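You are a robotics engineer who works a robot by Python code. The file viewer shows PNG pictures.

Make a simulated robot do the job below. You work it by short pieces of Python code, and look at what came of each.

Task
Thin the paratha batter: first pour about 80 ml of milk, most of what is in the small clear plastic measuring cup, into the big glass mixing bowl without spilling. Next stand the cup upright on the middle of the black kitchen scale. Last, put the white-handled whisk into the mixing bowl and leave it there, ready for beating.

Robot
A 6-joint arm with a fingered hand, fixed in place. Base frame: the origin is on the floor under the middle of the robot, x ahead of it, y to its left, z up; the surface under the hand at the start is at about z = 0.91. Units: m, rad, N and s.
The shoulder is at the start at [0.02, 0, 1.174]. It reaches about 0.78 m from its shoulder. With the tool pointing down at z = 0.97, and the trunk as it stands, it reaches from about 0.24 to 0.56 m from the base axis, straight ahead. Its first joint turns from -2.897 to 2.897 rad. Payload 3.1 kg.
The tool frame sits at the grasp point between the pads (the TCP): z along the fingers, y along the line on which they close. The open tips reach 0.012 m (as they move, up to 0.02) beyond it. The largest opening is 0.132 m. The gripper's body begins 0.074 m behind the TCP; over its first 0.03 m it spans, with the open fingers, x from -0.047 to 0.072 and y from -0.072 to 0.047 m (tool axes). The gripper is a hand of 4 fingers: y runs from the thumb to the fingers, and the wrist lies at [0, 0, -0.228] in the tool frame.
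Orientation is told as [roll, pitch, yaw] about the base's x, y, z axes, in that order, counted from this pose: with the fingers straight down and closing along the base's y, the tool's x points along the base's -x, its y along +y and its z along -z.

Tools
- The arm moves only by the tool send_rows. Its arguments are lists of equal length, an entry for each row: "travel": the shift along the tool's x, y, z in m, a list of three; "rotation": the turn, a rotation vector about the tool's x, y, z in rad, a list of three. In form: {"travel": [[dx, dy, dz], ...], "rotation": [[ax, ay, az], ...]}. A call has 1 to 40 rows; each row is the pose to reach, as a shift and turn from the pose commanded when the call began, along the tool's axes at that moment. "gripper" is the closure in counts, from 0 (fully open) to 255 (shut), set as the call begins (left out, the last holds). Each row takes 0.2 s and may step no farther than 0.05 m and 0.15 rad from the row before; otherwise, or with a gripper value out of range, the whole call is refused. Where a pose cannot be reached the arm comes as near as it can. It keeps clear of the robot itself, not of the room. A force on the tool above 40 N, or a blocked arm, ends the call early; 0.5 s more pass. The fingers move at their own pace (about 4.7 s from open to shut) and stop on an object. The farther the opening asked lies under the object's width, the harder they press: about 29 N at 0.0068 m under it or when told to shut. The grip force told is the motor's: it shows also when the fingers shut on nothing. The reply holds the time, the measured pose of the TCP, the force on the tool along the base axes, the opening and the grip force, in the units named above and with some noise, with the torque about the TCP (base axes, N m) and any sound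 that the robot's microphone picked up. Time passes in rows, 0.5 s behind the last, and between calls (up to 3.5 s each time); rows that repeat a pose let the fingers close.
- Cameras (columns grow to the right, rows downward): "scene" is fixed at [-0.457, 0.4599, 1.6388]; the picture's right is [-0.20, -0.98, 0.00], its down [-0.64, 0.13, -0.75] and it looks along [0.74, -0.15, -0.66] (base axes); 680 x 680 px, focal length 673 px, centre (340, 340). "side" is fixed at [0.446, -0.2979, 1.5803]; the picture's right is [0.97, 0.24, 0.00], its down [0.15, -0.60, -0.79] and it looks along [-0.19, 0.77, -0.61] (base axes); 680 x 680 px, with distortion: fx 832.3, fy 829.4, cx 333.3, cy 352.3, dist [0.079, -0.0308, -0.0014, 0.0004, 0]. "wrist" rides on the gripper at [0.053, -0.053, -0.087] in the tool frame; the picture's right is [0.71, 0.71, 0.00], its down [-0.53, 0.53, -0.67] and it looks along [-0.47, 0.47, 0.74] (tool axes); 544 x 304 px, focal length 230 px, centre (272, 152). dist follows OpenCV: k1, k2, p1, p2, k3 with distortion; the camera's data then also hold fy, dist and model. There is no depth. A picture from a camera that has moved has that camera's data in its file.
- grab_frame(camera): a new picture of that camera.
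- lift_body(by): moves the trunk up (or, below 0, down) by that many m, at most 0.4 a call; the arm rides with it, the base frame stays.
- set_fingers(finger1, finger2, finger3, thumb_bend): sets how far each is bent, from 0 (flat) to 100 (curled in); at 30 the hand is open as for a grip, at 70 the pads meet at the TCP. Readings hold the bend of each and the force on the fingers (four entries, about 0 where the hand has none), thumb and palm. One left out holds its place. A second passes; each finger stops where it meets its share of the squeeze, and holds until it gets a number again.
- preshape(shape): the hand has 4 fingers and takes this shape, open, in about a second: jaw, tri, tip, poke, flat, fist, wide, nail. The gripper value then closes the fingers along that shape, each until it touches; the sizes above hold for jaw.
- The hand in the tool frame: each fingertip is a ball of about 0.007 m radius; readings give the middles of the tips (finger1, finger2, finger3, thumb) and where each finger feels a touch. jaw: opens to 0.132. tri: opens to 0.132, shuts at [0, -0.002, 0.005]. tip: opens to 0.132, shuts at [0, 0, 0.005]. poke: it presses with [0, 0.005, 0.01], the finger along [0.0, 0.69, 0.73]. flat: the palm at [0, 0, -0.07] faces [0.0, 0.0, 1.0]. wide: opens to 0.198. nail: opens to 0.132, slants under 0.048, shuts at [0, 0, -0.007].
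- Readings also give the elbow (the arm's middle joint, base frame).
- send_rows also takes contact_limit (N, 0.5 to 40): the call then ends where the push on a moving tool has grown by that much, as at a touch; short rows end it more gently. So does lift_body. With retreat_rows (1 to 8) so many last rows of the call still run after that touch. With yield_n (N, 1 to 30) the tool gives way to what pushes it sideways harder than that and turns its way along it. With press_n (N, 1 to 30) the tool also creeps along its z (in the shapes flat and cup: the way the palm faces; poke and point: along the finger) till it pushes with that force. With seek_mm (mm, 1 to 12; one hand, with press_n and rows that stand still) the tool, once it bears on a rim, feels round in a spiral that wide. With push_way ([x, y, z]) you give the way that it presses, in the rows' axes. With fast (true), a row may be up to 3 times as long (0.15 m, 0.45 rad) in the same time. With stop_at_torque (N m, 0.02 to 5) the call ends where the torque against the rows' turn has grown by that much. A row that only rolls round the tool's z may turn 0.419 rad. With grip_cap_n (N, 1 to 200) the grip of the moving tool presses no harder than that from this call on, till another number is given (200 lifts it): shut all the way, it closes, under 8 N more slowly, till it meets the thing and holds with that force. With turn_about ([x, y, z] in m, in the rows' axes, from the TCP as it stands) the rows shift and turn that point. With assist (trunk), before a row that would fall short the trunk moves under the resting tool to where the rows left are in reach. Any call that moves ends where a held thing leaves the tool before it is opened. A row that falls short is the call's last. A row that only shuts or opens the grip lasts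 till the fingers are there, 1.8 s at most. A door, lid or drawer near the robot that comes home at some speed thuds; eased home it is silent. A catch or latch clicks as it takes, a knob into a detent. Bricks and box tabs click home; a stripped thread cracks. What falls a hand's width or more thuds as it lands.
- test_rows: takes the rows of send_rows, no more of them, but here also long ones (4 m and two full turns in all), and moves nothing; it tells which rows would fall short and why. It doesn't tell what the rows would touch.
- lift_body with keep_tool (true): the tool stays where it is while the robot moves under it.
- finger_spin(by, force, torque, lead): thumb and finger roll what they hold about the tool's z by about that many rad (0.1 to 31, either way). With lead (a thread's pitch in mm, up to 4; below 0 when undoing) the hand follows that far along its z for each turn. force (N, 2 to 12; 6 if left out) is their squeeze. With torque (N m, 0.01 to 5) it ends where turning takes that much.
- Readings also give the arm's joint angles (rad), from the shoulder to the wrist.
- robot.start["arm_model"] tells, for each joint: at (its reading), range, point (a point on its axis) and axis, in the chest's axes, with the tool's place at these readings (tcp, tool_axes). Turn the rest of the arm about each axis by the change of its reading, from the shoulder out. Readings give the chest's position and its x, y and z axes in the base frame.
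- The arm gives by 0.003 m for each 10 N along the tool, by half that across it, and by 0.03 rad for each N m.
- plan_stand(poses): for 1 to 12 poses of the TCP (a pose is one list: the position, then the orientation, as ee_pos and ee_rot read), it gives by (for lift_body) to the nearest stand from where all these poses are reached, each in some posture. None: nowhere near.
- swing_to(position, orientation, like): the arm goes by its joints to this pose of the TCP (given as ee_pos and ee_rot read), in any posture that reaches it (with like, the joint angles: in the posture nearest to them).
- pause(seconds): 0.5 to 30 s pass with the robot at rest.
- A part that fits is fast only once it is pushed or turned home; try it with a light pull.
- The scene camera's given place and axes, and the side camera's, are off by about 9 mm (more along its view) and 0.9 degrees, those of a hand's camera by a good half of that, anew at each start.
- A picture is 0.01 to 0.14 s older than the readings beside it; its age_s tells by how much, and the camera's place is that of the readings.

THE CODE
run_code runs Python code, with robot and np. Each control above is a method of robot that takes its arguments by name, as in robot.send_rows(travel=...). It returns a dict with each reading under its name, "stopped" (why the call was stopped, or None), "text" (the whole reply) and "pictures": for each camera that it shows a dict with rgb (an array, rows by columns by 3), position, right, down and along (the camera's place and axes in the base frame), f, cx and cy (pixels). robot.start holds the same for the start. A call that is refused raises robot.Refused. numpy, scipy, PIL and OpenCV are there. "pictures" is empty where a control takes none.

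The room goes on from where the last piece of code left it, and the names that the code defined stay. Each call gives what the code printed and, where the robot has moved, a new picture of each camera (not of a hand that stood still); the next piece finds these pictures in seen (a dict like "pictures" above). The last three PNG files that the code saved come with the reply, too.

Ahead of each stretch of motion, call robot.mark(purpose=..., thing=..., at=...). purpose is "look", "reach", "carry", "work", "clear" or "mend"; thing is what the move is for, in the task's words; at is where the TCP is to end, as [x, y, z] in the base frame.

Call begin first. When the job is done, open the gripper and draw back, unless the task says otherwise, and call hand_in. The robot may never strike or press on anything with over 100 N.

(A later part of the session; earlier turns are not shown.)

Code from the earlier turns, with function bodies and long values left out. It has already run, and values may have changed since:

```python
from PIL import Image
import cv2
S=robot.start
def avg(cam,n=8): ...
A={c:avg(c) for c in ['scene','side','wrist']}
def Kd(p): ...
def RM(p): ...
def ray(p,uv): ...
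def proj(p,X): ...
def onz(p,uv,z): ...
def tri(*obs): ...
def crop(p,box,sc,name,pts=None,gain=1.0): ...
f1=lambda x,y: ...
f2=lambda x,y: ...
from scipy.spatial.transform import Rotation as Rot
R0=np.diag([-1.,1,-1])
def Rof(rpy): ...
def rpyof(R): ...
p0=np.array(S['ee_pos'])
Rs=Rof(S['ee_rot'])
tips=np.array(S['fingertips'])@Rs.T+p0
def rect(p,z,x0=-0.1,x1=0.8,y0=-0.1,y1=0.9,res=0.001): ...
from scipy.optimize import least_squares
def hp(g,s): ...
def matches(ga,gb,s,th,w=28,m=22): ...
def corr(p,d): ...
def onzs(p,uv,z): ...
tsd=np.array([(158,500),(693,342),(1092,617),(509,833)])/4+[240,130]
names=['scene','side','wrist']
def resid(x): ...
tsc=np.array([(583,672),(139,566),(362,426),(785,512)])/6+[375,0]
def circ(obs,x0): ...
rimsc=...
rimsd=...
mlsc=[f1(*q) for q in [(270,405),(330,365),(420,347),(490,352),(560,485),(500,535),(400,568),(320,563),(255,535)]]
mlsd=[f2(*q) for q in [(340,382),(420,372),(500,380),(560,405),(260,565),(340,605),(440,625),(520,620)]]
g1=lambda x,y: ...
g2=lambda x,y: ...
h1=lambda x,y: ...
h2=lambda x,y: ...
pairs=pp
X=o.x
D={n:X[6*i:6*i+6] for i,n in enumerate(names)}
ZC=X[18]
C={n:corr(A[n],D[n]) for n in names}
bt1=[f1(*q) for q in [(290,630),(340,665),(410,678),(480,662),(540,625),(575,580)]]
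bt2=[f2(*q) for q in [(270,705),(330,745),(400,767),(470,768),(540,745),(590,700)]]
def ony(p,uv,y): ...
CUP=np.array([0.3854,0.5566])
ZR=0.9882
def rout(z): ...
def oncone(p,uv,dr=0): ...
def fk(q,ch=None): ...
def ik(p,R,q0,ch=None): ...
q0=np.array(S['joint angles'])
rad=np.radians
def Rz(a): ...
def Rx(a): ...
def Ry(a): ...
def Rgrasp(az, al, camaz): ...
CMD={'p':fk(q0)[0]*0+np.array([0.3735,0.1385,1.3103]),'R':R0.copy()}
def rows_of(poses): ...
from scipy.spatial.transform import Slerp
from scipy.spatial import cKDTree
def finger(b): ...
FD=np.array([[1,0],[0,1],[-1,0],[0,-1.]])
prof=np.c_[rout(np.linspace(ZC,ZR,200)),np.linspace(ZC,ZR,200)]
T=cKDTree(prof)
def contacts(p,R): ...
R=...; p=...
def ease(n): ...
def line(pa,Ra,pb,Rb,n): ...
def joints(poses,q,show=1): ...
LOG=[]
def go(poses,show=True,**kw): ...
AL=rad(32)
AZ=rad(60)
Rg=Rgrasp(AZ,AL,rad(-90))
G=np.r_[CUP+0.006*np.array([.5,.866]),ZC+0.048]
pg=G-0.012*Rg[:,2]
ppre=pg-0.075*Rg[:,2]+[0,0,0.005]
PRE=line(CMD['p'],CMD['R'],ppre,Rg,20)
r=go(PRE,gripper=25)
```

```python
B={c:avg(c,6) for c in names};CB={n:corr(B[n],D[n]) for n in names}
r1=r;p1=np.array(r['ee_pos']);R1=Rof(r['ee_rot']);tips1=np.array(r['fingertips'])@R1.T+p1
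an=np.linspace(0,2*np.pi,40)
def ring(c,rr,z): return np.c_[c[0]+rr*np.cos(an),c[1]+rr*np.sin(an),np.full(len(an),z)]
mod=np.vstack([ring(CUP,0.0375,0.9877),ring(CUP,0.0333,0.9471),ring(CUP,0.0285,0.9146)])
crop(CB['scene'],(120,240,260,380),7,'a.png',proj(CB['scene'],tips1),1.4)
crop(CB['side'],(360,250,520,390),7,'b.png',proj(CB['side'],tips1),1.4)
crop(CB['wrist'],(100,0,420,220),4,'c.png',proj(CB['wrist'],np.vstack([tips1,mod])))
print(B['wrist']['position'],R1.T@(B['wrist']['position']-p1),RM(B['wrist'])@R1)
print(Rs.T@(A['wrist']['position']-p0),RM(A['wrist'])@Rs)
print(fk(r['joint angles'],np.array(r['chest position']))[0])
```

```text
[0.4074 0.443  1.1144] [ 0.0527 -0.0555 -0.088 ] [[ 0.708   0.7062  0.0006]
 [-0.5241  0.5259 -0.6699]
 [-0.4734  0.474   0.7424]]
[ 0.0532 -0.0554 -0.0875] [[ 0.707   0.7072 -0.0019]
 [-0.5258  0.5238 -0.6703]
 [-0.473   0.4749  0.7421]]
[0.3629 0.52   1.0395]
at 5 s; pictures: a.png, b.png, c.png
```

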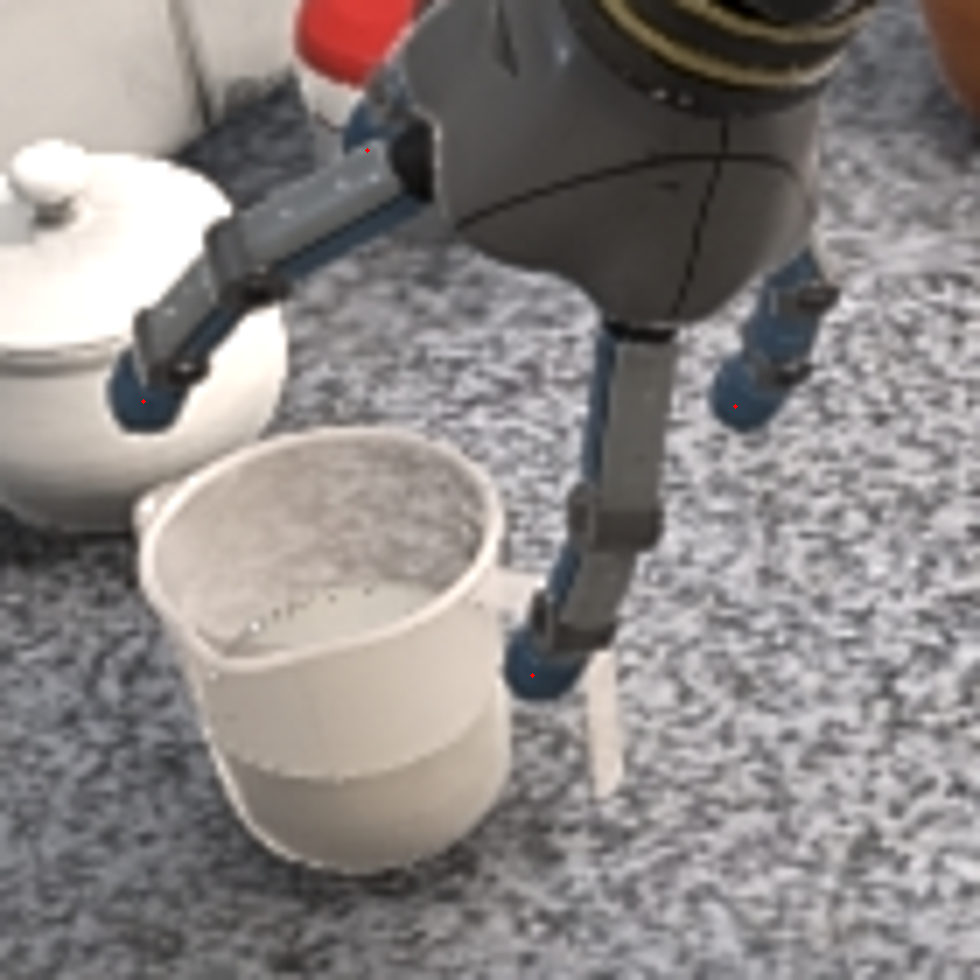

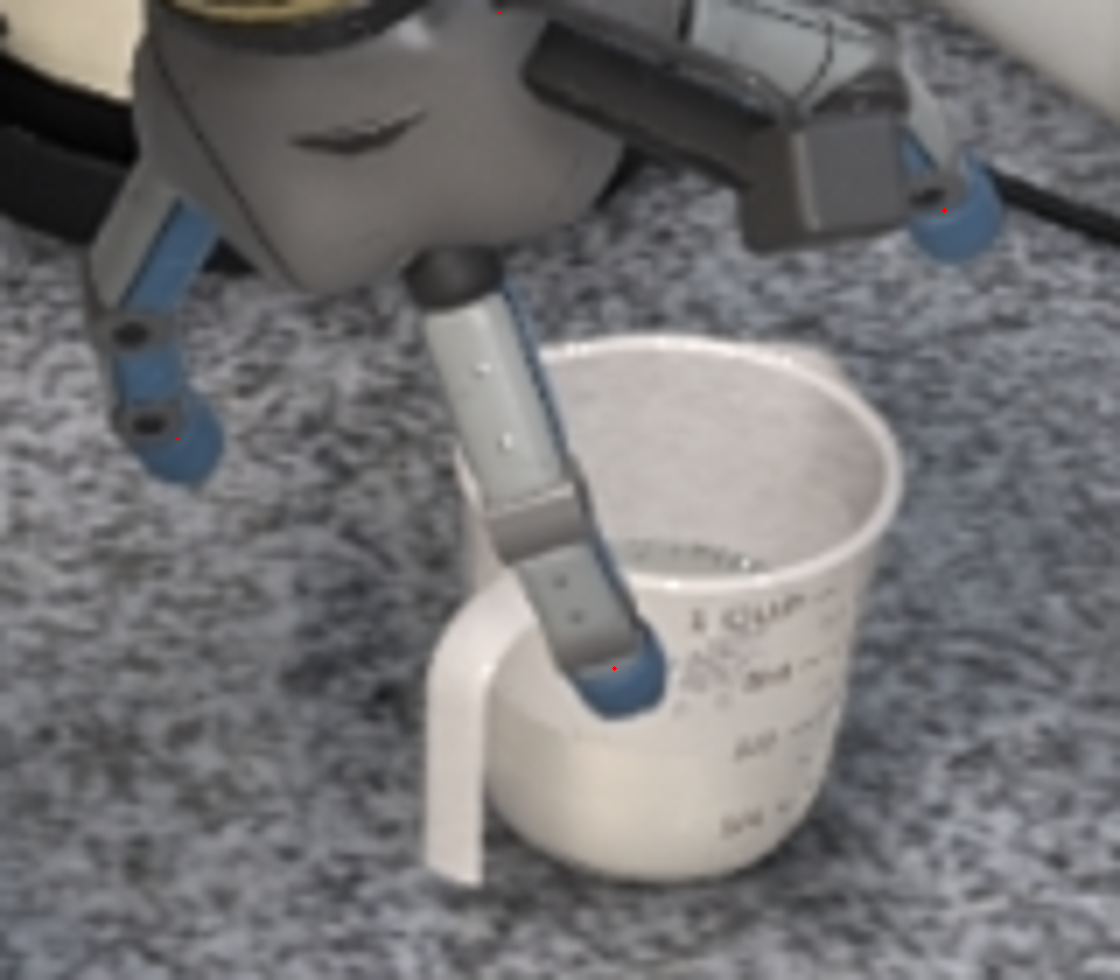

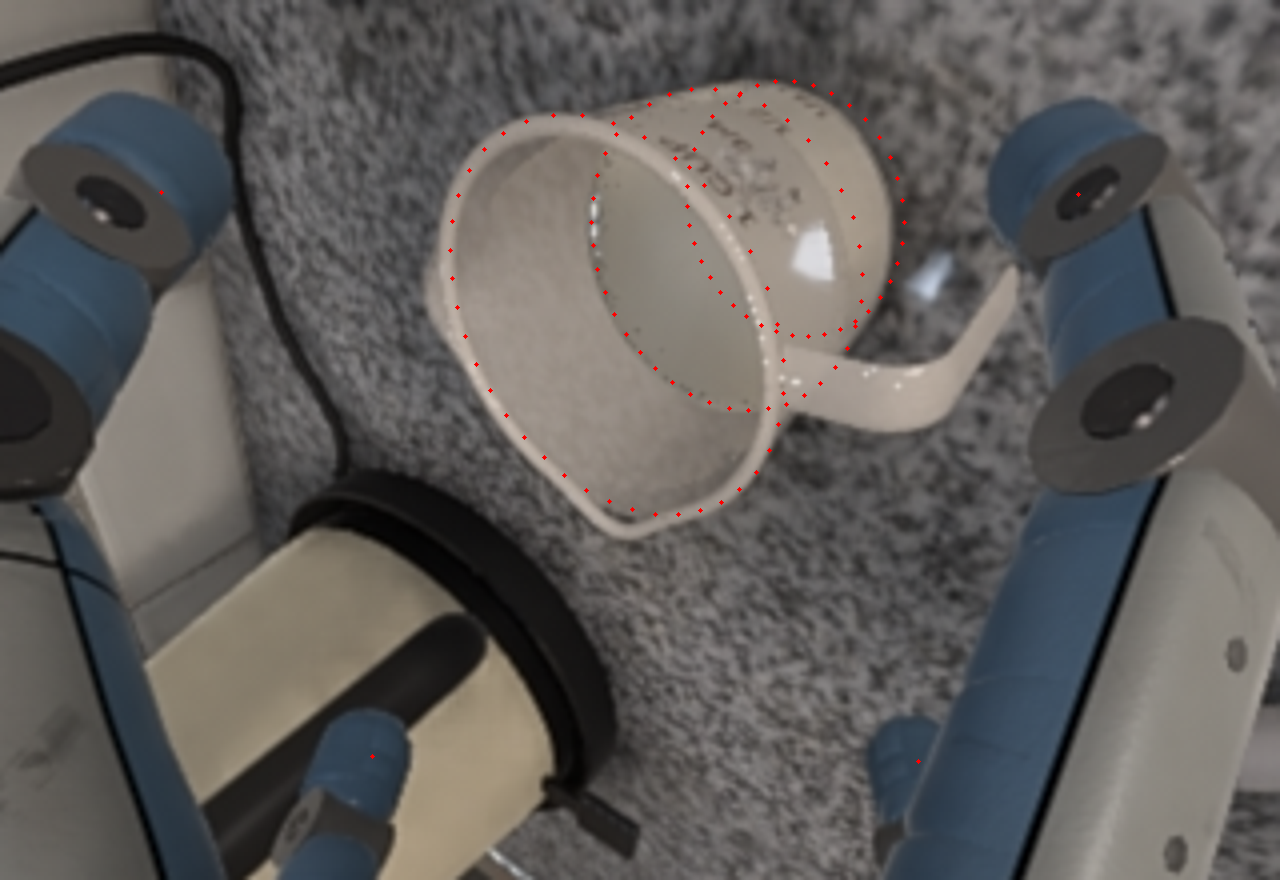

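```python
def rect2(p): return cv2.cvtColor(rect(p,ZC),cv2.COLOR_RGB2GRAY)
M4=matches(rect2(C['side']),rect2(CB['wrist']),1.3,0.8);M5=matches(rect2(C['scene']),rect2(CB['wrist']),1.3,0.8)
print(len(M4),len(M5),np.median(M4[:,2:4],0),M4[:,2:4].std(0))
pairs2=list(pairs)
for M,a in [(M4,'side'),(M5,'scene')]:
    M=M[np.linalg.norm(M[:,2:4]-np.median(M[:,2:4],0),axis=1)<0.004]
    z=np.full(len(M),ZC);pairs2.append((a,'w2',proj(C[a],np.c_[M[:,:2],z]),proj(CB['wrist'],np.c_[M[:,:2]+M[:,2:4],z])))
tsc1=np.array([(744,402),(536,668),(143,401)])/7+[120,240]
tsd1=np.array([(620,674),(183,441),(957,218)])/7+[360,250]
tw1=np.array([(1055,172),(912,758),(366,753),(163,163)])/4+[100,0]
def resid2(x):
    Cc={n:corr(A[n],x[6*i:6*i+6]) for i,n in enumerate(names)};z=x[18];r=[]
    w2=corr(B['wrist'],x[12:18]);Cc['w2']=corr(w2,x[19:25]);Cc['wrist']=corr(Cc['wrist'],x[25:31])
    for a,b,ua,ub in pairs2: r.append(((onzs(Cc[a],ua,z)-onzs(Cc[b],ub,z))[:,:2]/0.0005).ravel())
    r.append(((proj(Cc['side'],tips)-tsd)/1.5).ravel());r.append(((proj(Cc['scene'],tips)-tsc)/1.0).ravel())
    r.append(((proj(Cc['side'],tips1[[0,1,3]])-tsd1)/1.0).ravel());r.append(((proj(Cc['scene'],tips1[:3])-tsc1)/1.0).ravel());r.append(((proj(w2,tips1)-tw1)/2.5).ravel())
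    sg=np.r_[[.005,.005,.008],[.009]*3,[.005,.005,.008],[.009]*3,[.003,.003,.004],[.005]*3]
    r.append(x[:18]/sg);r.append([(z-0.91)/0.004]);r.append(x[19:31]/np.tile([.0006]*3+[.002]*3,2));return np.concatenate(r)
o=least_squares(resid2,np.r_[X,np.zeros(12)],loss='soft_l1');X2=o.x
print(X2[:18].reshape(3,6),X2[18],X2[19:].reshape(2,6),np.sqrt(np.mean(o.fun**2)));print(o.fun[-67:].round(1))
D2={n:X2[6*i:6*i+6] for i,n in enumerate(names)}
sc2,sd2,w2=corr(A['scene'],D2['scene']),corr(A['side'],D2['side']),corr(corr(B['wrist'],D2['wrist']),X2[19:25])
f3=lambda x,y:(100+x/4,y/4)
rimw=[f3(*q) for q in [(555,122),(490,150),(452,215),(450,290),(475,375),(600,130),(670,175),(730,245),(765,320),(772,400),(745,475)]]
mlw=[f3(*q) for q in [(600,170),(590,230),(603,300),(645,362),(700,400),(745,410)]]
print('rim',circ([(sc2,rimsc),(sd2,rimsd),(w2,rimw)],[.38,.57,.98,.035]))
print('milk',circ([(sc2,mlsc),(sd2,mlsd),(w2,mlw)],[.38,.57,.95,.035]))
btw=[f3(*q) for q in [(800,88),(850,125),(882,180),(893,240),(882,295)]]
print('bottom',circ([(sc2,bt1),(sd2,bt2),(w2,btw)],[.38,.57,.92,.03]))
crop(B['wrist'],(200,10,360,140),8,'c.png',gain=1.4)
```

```text
17 21 [0.0001 0.0022] [0.0004 0.0004]
[[ 0.0017 -0.0041  0.0083  0.0023 -0.0011 -0.0052]
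 [ 0.0031 -0.0003  0.0044 -0.0065  0.0081 -0.0009]
 [ 0.0108  0.0028 -0.0066  0.0095  0.0032  0.0081]] 0.9103313448746441 [[ 0.0002 -0.     -0.0004  0.0002 -0.     -0.0003]
 [-0.     -0.0005  0.0001  0.      0.0004  0.001 ]] 0.3675215428810892
[ 1.3  1.2  0.3  0.9 -1.   0.3 -0.1  0.1  0.  -0.3  0.7  0.5  0.2 -0.8
 -0.2  0.  -0.  -0.3  0.1  0.  -0.9 -0.5 -0.5 -0.2  0.2  0.1  1.1 -1.
  0.8  1.7 -0.2 -0.3  0.1 -0.4 -0.8  2.3  0.3 -0.8  1.   0.3 -0.1 -0.6
  0.6 -0.1  0.6 -0.7  0.9 -0.1  3.6  0.9 -1.6  1.9  0.6  1.6  0.1  0.3
 -0.  -0.6  0.1 -0.  -0.1 -0.  -0.9  0.2  0.   0.2  0.5]
rim (array([0.3839, 0.5579, 0.9872, 0.0375]), np.float64(0.0015915942862852056))
milk (array([0.3842, 0.5579, 0.9466, 0.0331]), np.float64(0.001270113306056815))
bottom (array([0.3841, 0.5584, 0.9149, 0.0292]), np.float64(0.0011699427414490343))
at 5 s; pictures: c.png
```

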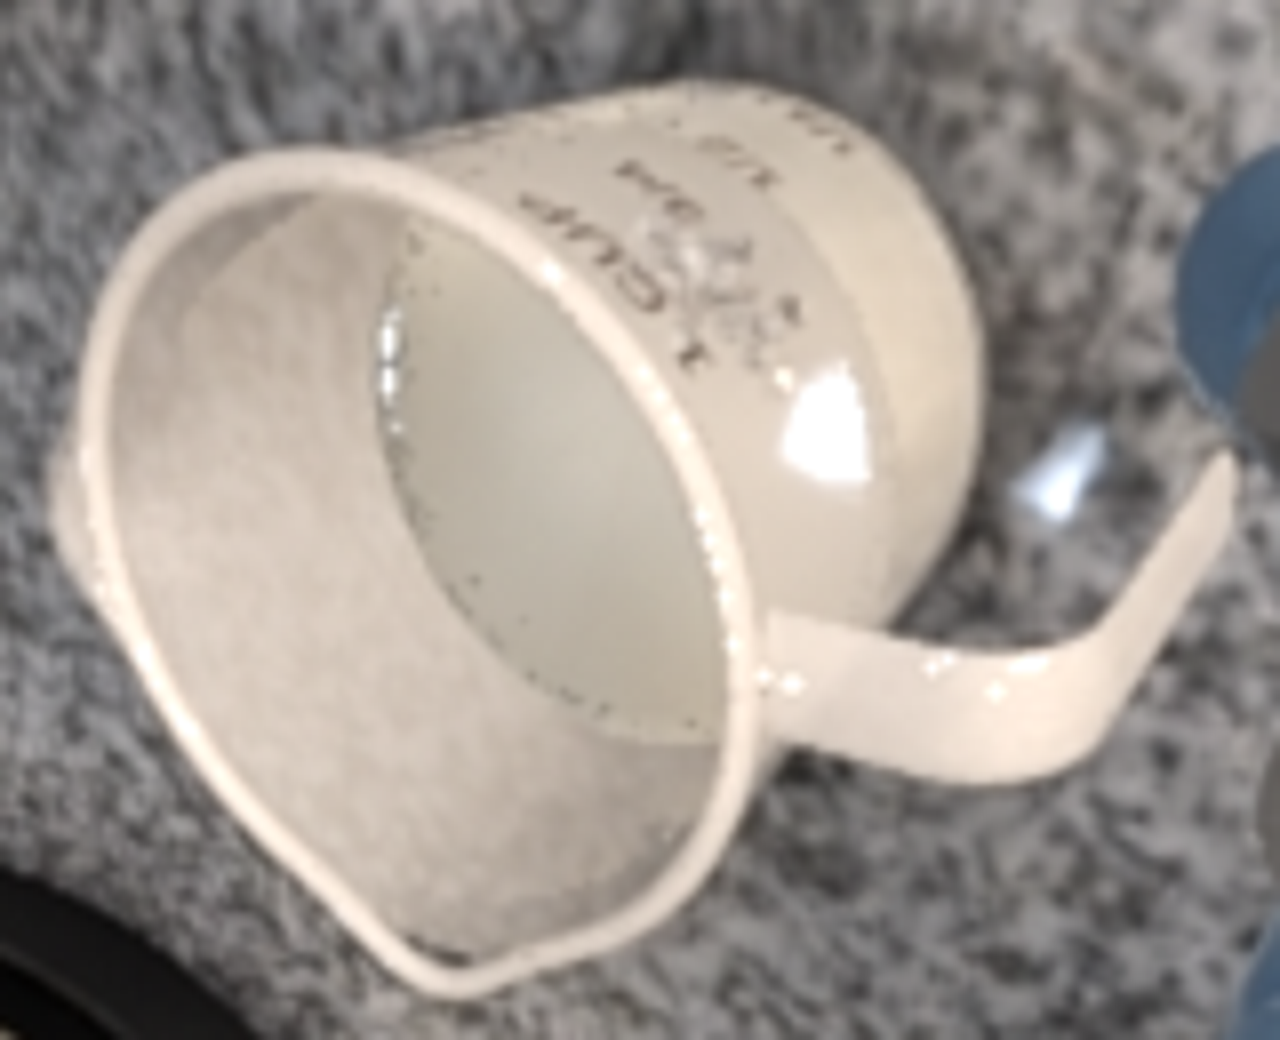

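```python
D=D2;ZC=X2[18];sc,sd=sc2,sd2;CUP=np.array([0.384,0.558]);ZR=0.9877
prof=np.c_[rout(np.linspace(ZC,ZR,200))+0.0005,np.linspace(ZC,ZR,200)];prof[-6:,0]+=0.0006;T=cKDTree(prof)
CMD['p']=0.8*p1+0.2*CMD['p'];CMD['R']=Slerp([0,1],Rot.from_matrix([CMD['R'],R1]))(0.6).as_matrix()
G=np.r_[CUP+0.006*np.array([.5,.866]),ZC+0.048];pg=G-0.012*Rg[:,2]
contacts(pg,Rg)
IN=line(CMD['p'],CMD['R'],pg,Rg,8)
for p_,R_ in IN[::2]+IN[-1:]:
    F=finger(34);print([round(float(T.query(np.c_[np.linalg.norm(W[:,:2]-CUP,axis=1),W[:,2]])[0].min()-0.008),4) for W in [np.c_[F[:,:1]*d,F[:,1]]@R_.T+p_ for d in FD]])
print(robot.test_rows(**rows_of(IN))['text'])
r=go(IN)
```

```text
bend 45.3 seg 36 tipr 0.0477 contact h 0.0311 tip h 0.0303 az -64
   bend 45.3 seg 36 tipr 0.0477 contact h 0.0311 tip h 0.0303 az -176
   bend 44.6 seg 26 tipr 0.0489 contact h 0.0774 tip h 0.0666 az 111
   bend 44.6 seg 26 tipr 0.0489 contact h 0.0774 tip h 0.0666 az 9
[0.0462, 0.0446, 0.0586, 0.0589]
[0.034, 0.0327, 0.04, 0.0405]
[0.025, 0.0243, 0.0191, 0.0196]
[0.0189, 0.0188, 0.0137, 0.0138]
[0.018, 0.018, 0.0132, 0.0132]
every row is in reach
fingertips at the last pose, as now bent (base frame): [[0.406, 0.503, 0.94], [0.325, 0.549, 0.94], [0.364, 0.618, 0.989], [0.445, 0.572, 0.989]]
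time: 6.9
ee_pos: [0.3832, 0.5589, 0.9692]
ee_rot: [-0.411, -0.384, 1.912]
force: [0.8, -0.1, -1.0]
ft_torque: [-0.03, -0.01, 0.05]
opening: 0.1163
gripper_force: 0.2
shape: jaw
bend: [34.0, 34.0, 34.0, 35.0]
finger forces: [0.0, 0.1, 0.0, 0.0, 0.0, 0.1]
fingertips: [[0.0662, 0.0005, 0.0053], [-0.0003, 0.0669, 0.0054], [-0.0658, -0.0003, 0.0046], [-0.0011, -0.0662, 0.0052]]
joint angles: [-0.981, 1.323, 0.0, 0.536, 0.052, 0.726, -2.449]
elbow: [0.1718, 0.2281, 1.2087]
joints allow a turn about the tool's z of: [5.411, -0.524]
trunk travel left (down, up): [-0.299, 0.087]
chest position: [0.0013, 0.0031, 1.1726]
chest axes: [[1.0, 0.0, -0.0011], [0.0, 1.0, -0.0022], [0.0011, 0.0022, 1.0]]
err [-0.0006  0.0012  0.0007] [-0.0017  0.0044 -0.0007]
at 7 s; pictures: scene, wrist, side
```

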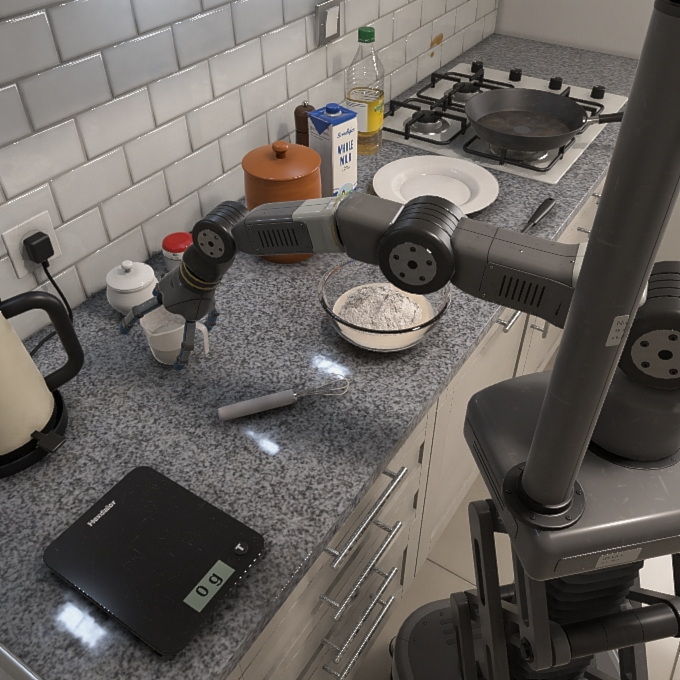

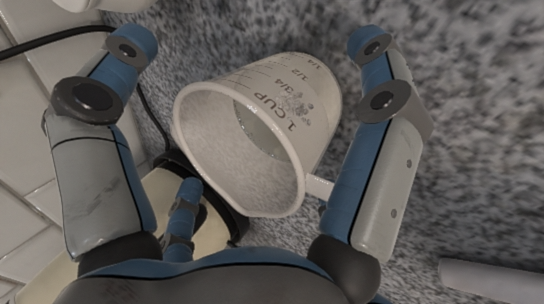

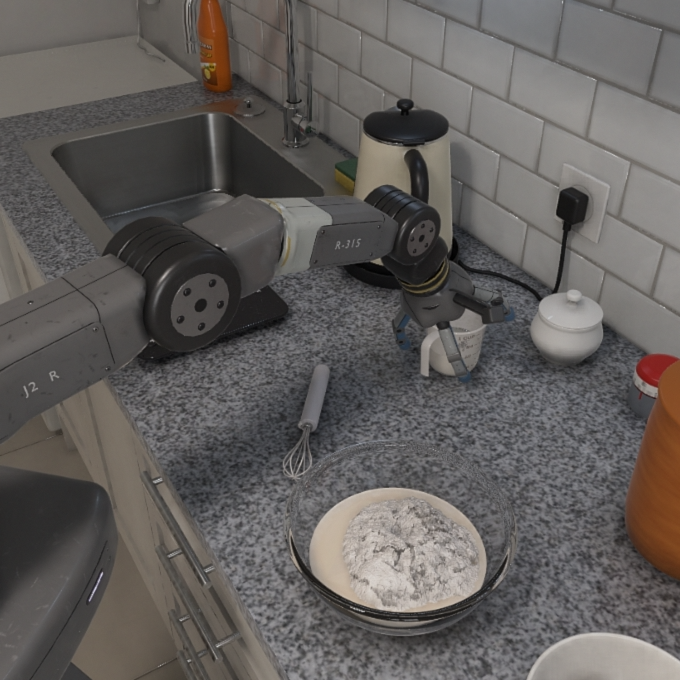

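```python
W3=avg('wrist',10);w3=corr(W3,D['wrist']);r3=r
mod=np.vstack([ring(CUP,0.0375,0.9872),ring(CUP,0.0331,0.9466),ring(CUP,0.0292,0.9149)])
crop(w3,(160,40,360,230),6,'a.png',proj(w3,mod),1.3)
crop(w3,(190,45,350,165),8,'b.png',gain=1.5)
# unwrap the wall
azs=rad(np.arange(-100,45,0.125));hs=np.arange(0.080,0,-0.0001)
H,Z=np.meshgrid(hs,azs,indexing='ij');RR=0.0305+(0.038-0.0305)*H/0.077
uv=proj(w3,np.c_[(CUP[0]+RR*np.cos(Z)).ravel(),(CUP[1]+RR*np.sin(Z)).ravel(),(ZC+H).ravel()]).reshape(H.shape+(2,)).astype(np.float32)-0.5
Image.fromarray(np.clip((cv2.remap(w3['rgb'].astype(np.float32),uv[...,0],uv[...,1],cv2.INTER_CUBIC)-60)*2.4,0,255).astype(np.uint8)).save('c.png')
```

```text
at 7 s; pictures: a.png, b.png, c.png
```

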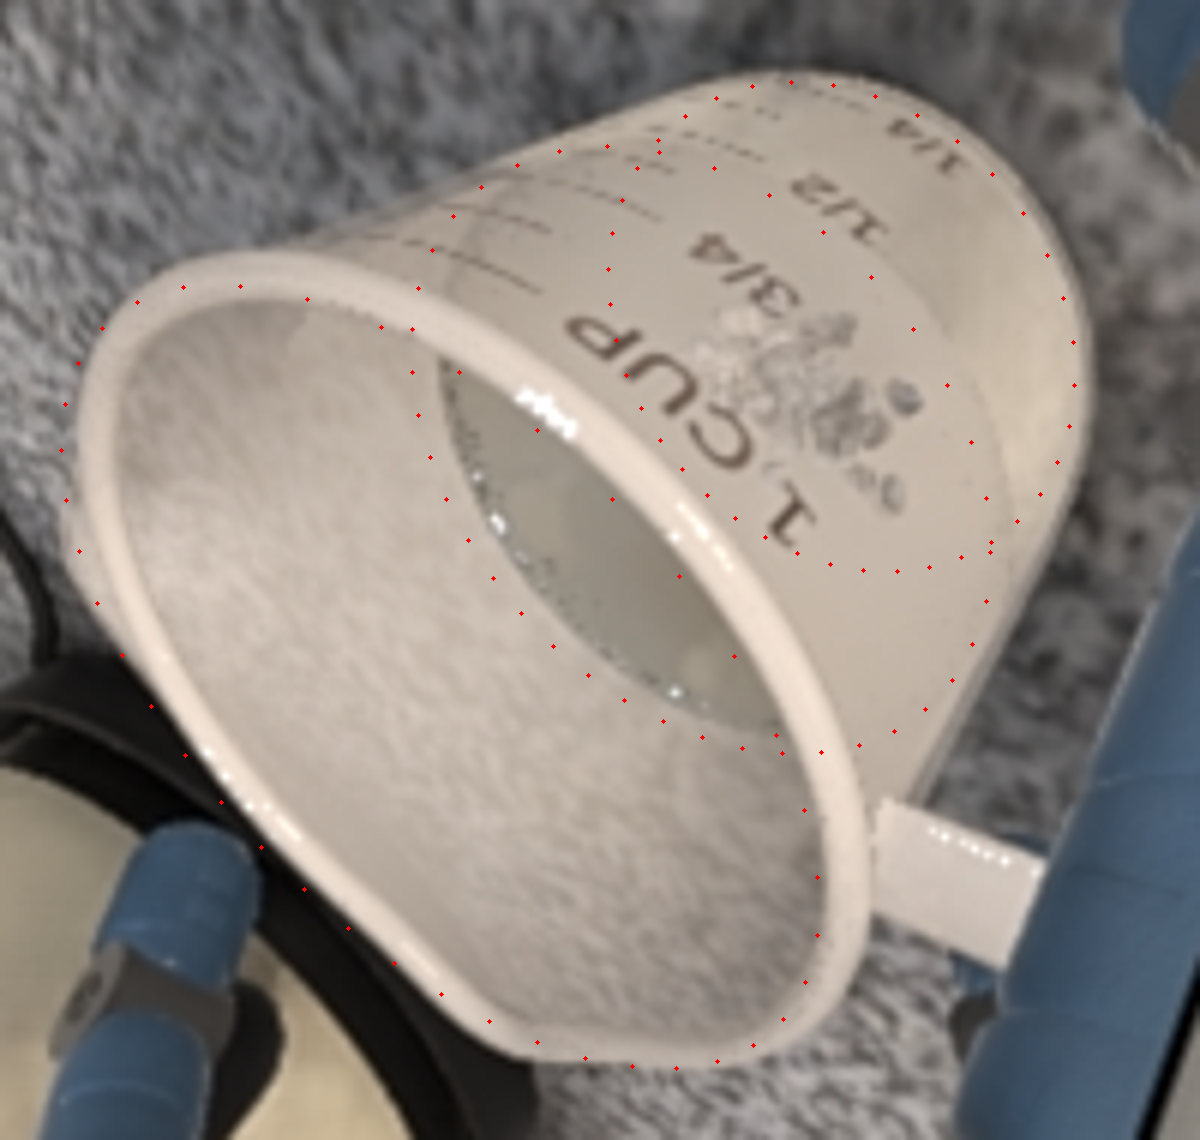

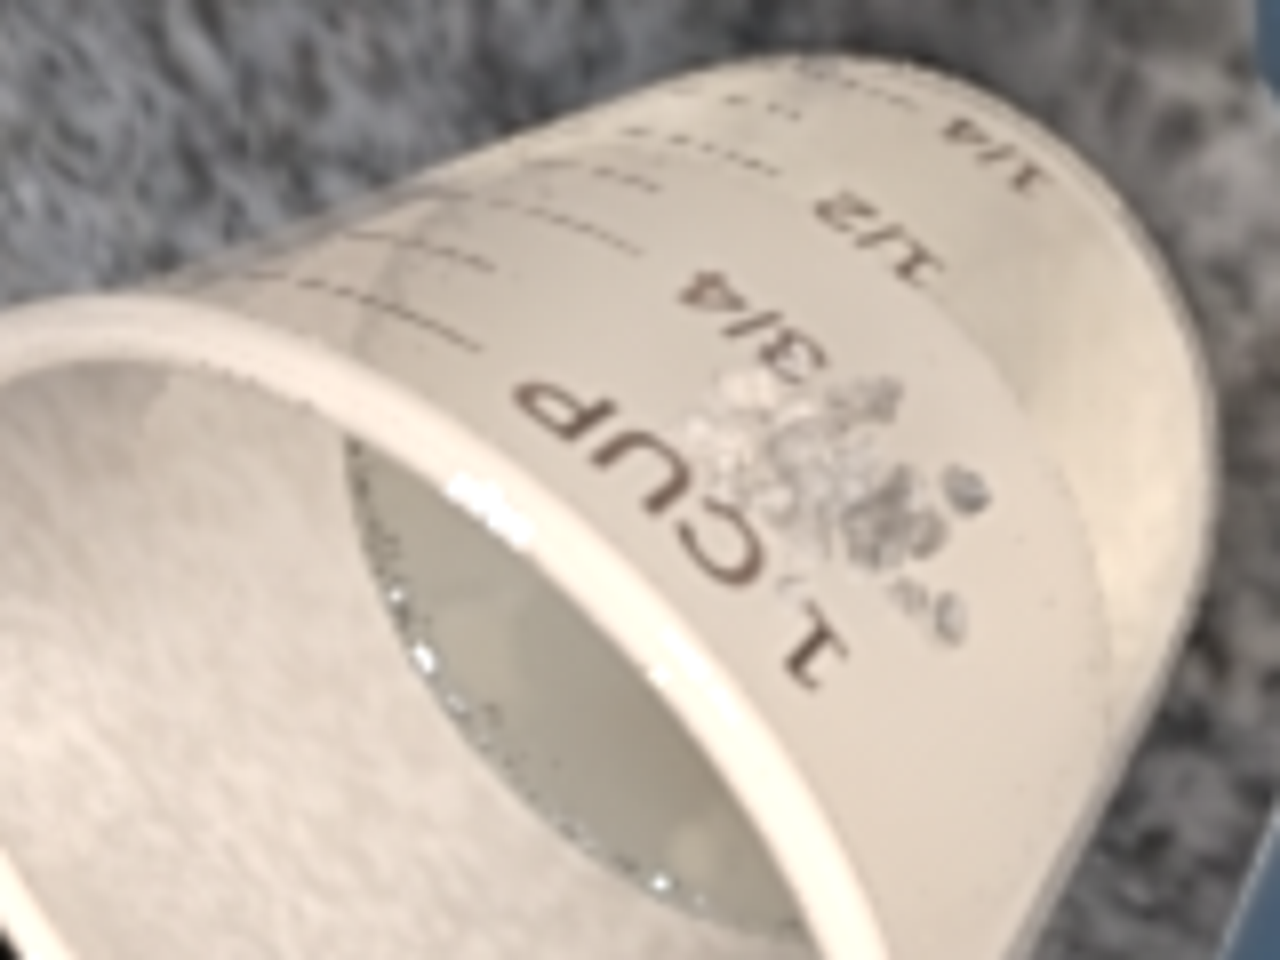

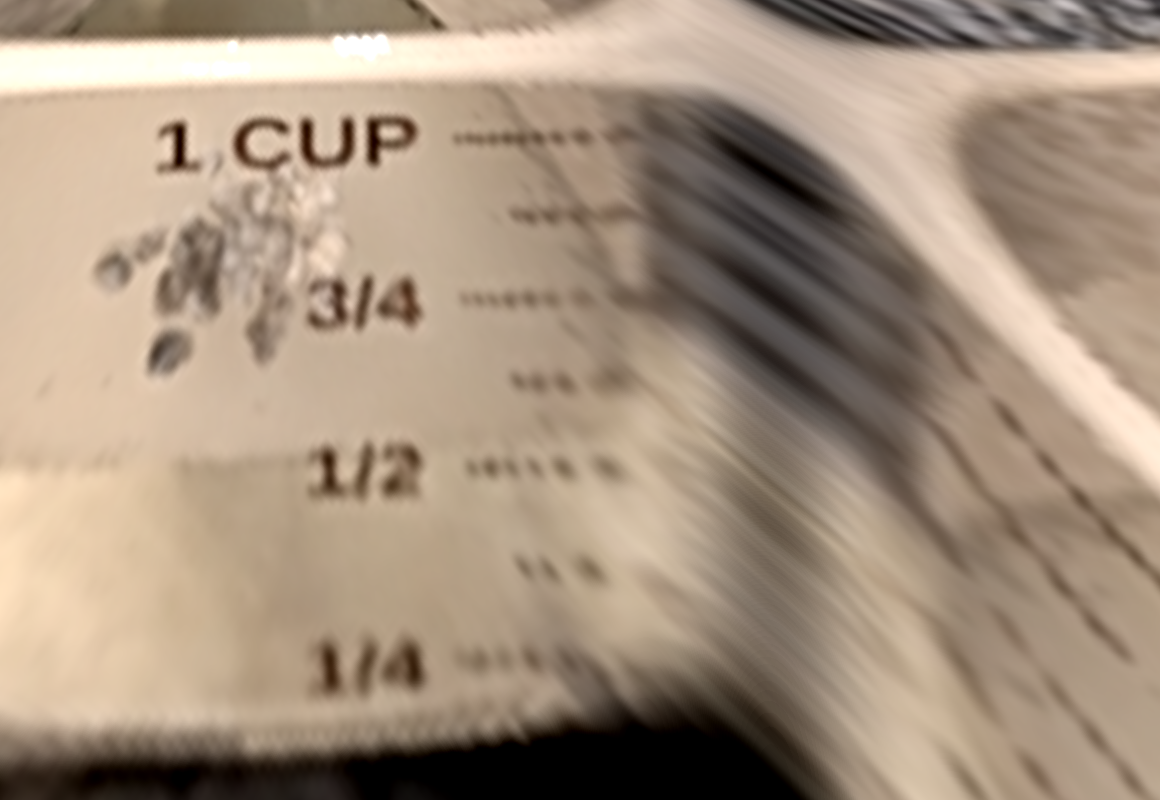

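```python
r=go([(CMD['p'],CMD['R'])]*4,gripper=255,grip_cap_n=12)
crop(robot.grab_frame(camera='wrist')['pictures']['wrist'],(100,0,420,250),4,'a.png',gain=1.3)
crop(avg('side',4),(380,270,530,400),7,'b.png',gain=1.4)
crop(avg('scene',4),(110,270,230,385),8,'c.png',gain=1.4)
```

```text
time: 9.9
ee_pos: [0.3832, 0.5586, 0.9695]
ee_rot: [-0.411, -0.384, 1.912]
force: [-0.1, -0.7, 0.5]
mean force: [-0.05, -0.19, 0.01]
ft_torque: [0.02, 0.01, 0.02]
opening: 0.0727
gripper_force: 11.9
shape: jaw
bend: [48.0, 49.0, 49.0, 47.0]
finger forces: [9.8, 10.1, 9.5, 0.0, 9.1, 0.0]
fingertips: [[0.0421, -0.0002, 0.0056], [0.0001, 0.0419, 0.0055], [-0.0419, 0.0001, 0.0042], [0.0004, -0.0446, 0.005]]
touch: [[0.0397, -0.0002, 0.0064], [0.0003, 0.0376, 0.0061], [-0.0382, -0.0005, 0.0028], [-0.0008, -0.042, -0.0035]]
joint angles: [-0.981, 1.321, 0.0, 0.538, 0.052, 0.726, -2.449]
elbow: [0.1718, 0.2281, 1.2087]
joints allow a turn about the tool's z of: [5.411, -0.524]
trunk travel left (down, up): [-0.299, 0.087]
chest position: [0.0011, 0.0029, 1.1726]
chest axes: [[1.0, 0.0, -0.001], [0.0, 1.0, -0.0021], [0.001, 0.0021, 1.0]]
err [-0.0006  0.0009  0.001 ] [-0.0017  0.0044 -0.0007]
at 10 s; pictures: scene, wrist, side, a.png, b.png, c.png
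```

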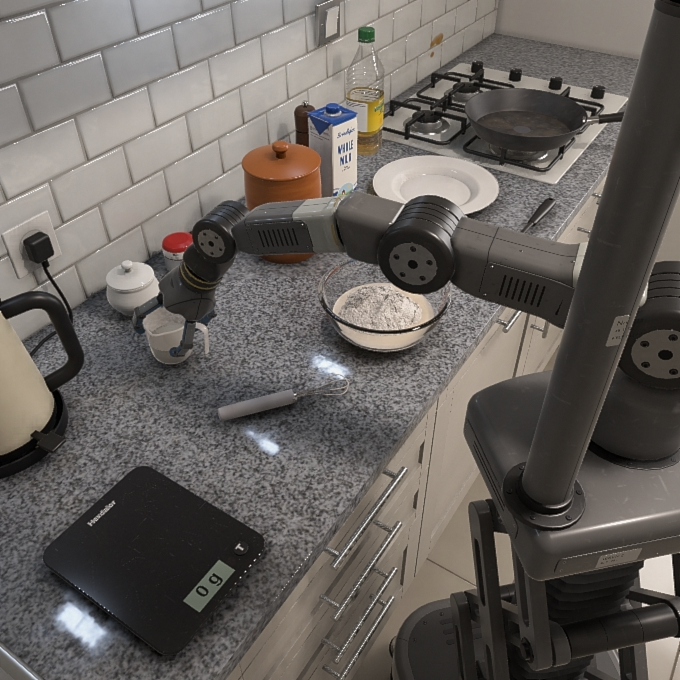

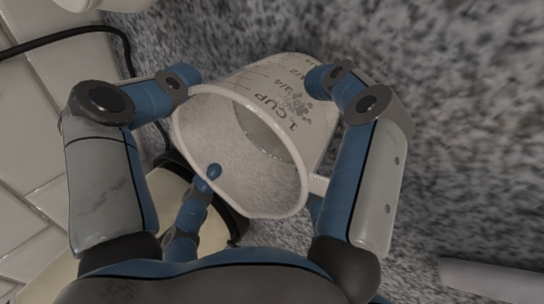

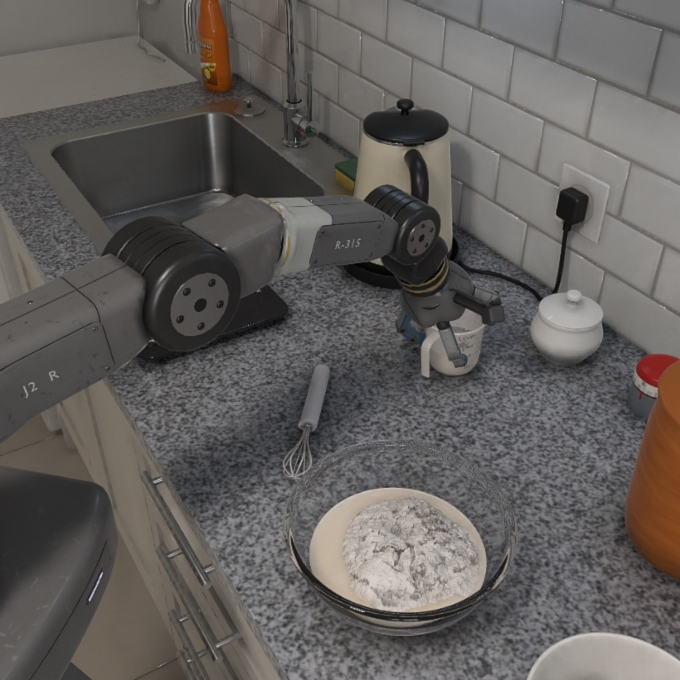

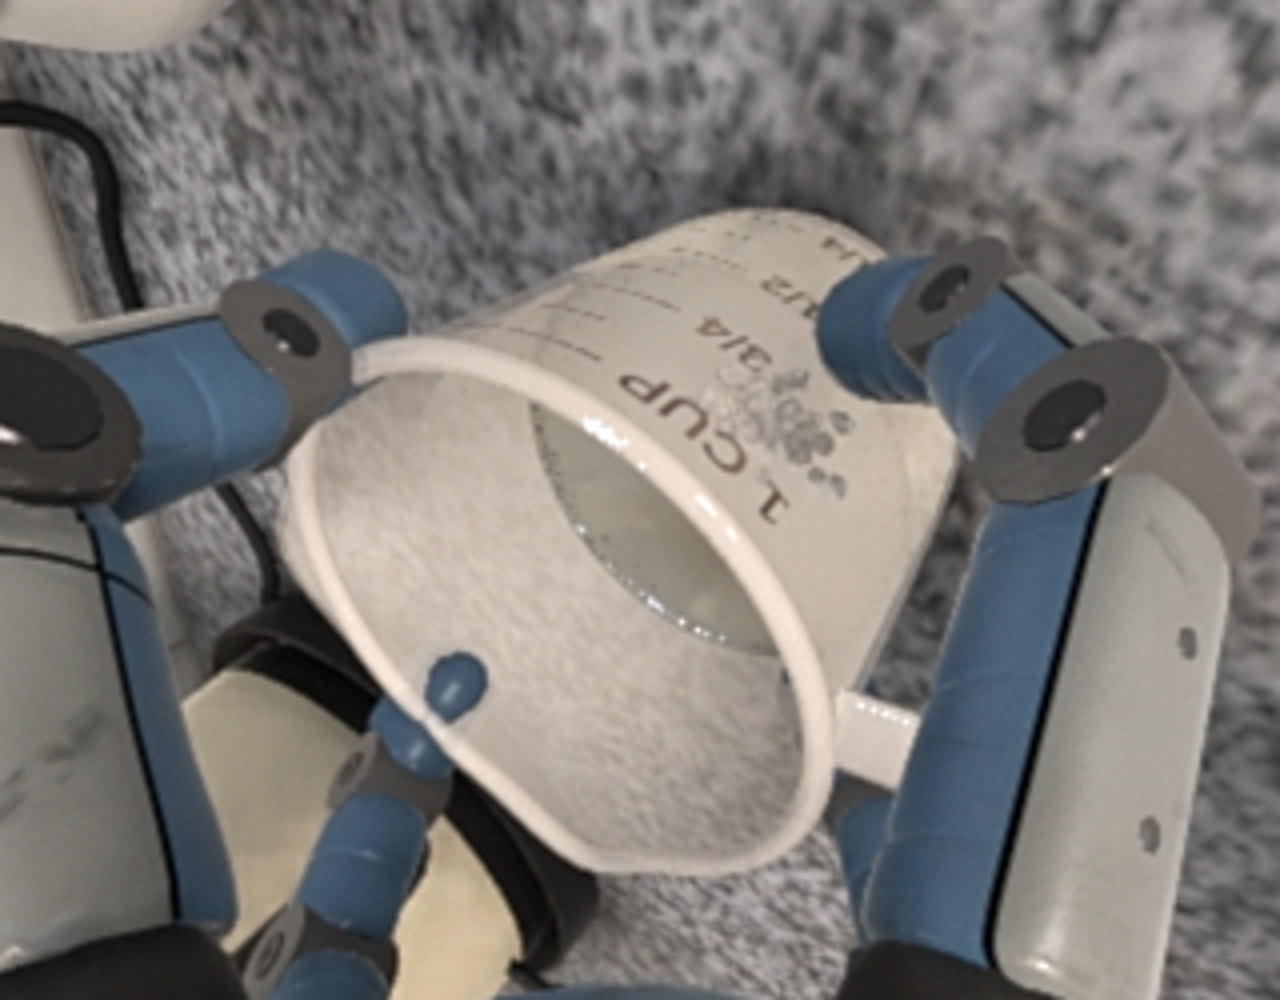

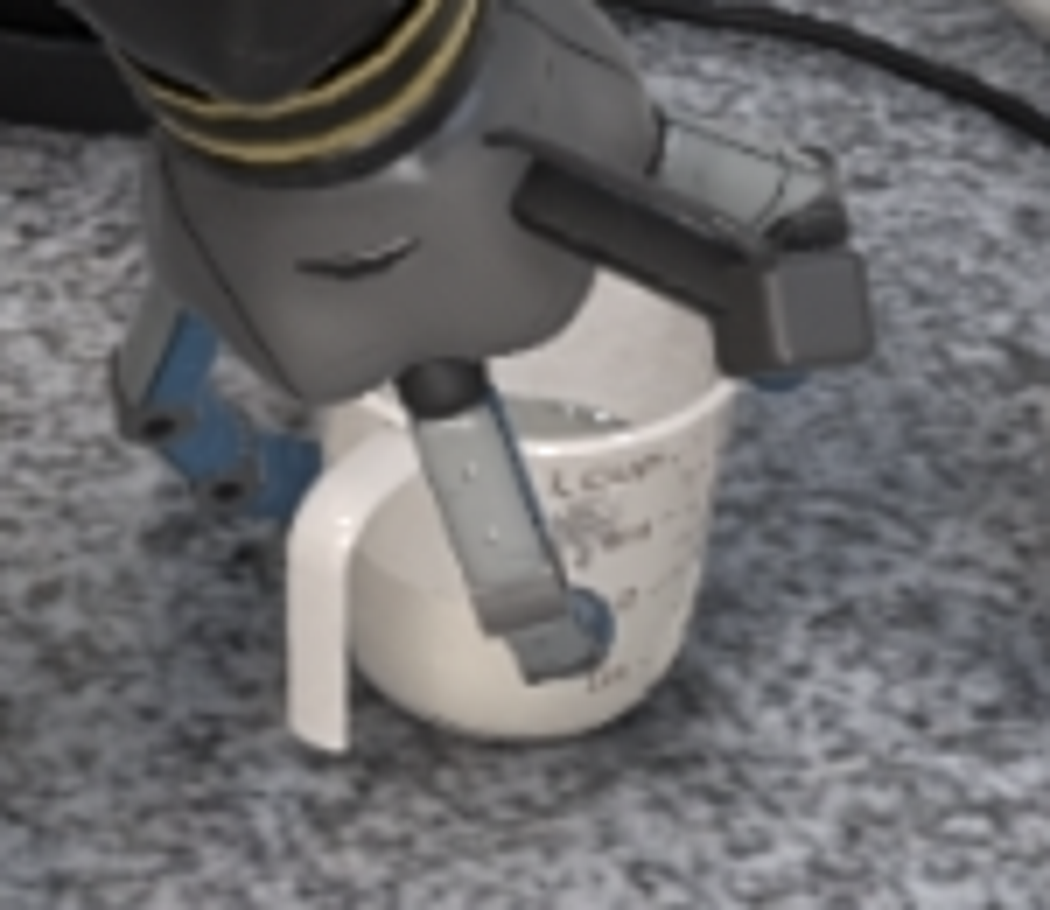

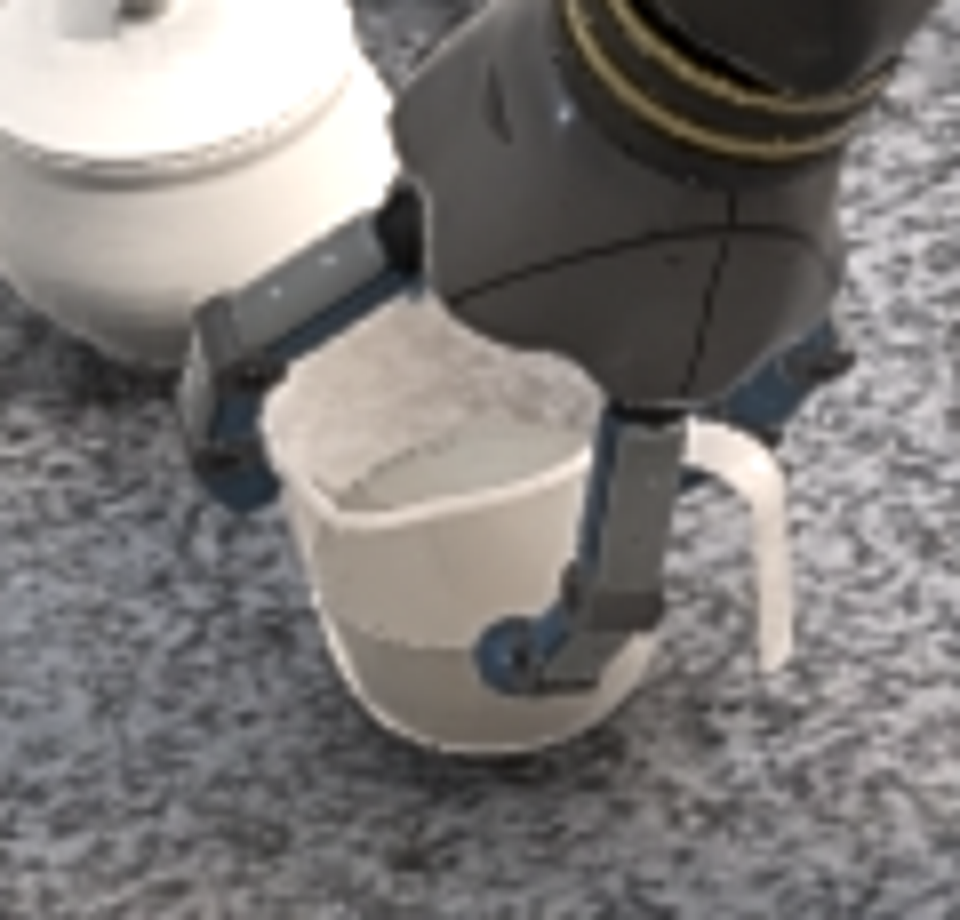

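```python
W4=avg('wrist',8);r4=r
robot.mark(purpose='carry',thing='measuring cup',at=[0.38,0.19,1.07])
pl=CMD['p']+[-0.002,-0.003,0.03]
r=go(line(CMD['p'],CMD['R'],pl,Rg,5))
W5=avg('wrist',8);r5=r
Image.fromarray(np.clip(np.hstack([cv2.resize(w['rgb'][30:240,150:370],None,fx=4,fy=4,interpolation=cv2.INTER_CUBIC) for w in (W4,W5)])*1.3,0,255).astype(np.uint8)).save('a.png')
```

```text
time: 11.4
ee_pos: [0.3805, 0.5558, 0.9975]
ee_rot: [-0.414, -0.384, 1.913]
force: [0.2, 0.5, -1.7]
ft_torque: [0.02, 0.01, -0.02]
opening: 0.0724
gripper_force: 12.1
shape: jaw
bend: [48.0, 49.0, 49.0, 47.0]
finger forces: [9.7, 9.8, 10.1, 0.0, 9.1, 0.1]
fingertips: [[0.0421, -0.0002, 0.0056], [0.0001, 0.0419, 0.0055], [-0.0419, 0.0001, 0.0042], [0.0004, -0.0446, 0.005]]
touch: [[0.039, -0.0001, 0.0049], [0.0013, 0.0383, 0.0063], [-0.0381, -0.0005, 0.0032], [-0.0011, -0.0427, -0.0036]]
joint angles: [-0.983, 1.229, 0.0, 0.618, 0.051, 0.738, -2.447]
elbow: [0.1699, 0.2257, 1.2335]
joints allow a turn about the tool's z of: [5.411, -0.524]
trunk travel left (down, up): [-0.299, 0.087]
chest position: [0.0013, 0.0031, 1.1726]
chest axes: [[1.0, 0.0, -0.0011], [0.0, 1.0, -0.0022], [0.0011, 0.0022, 1.0]]
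err [-0.0013  0.0011 -0.001 ] [-0.0007  0.0018 -0.0009]
at 11 s; pictures: scene, wrist, side, a.png
```

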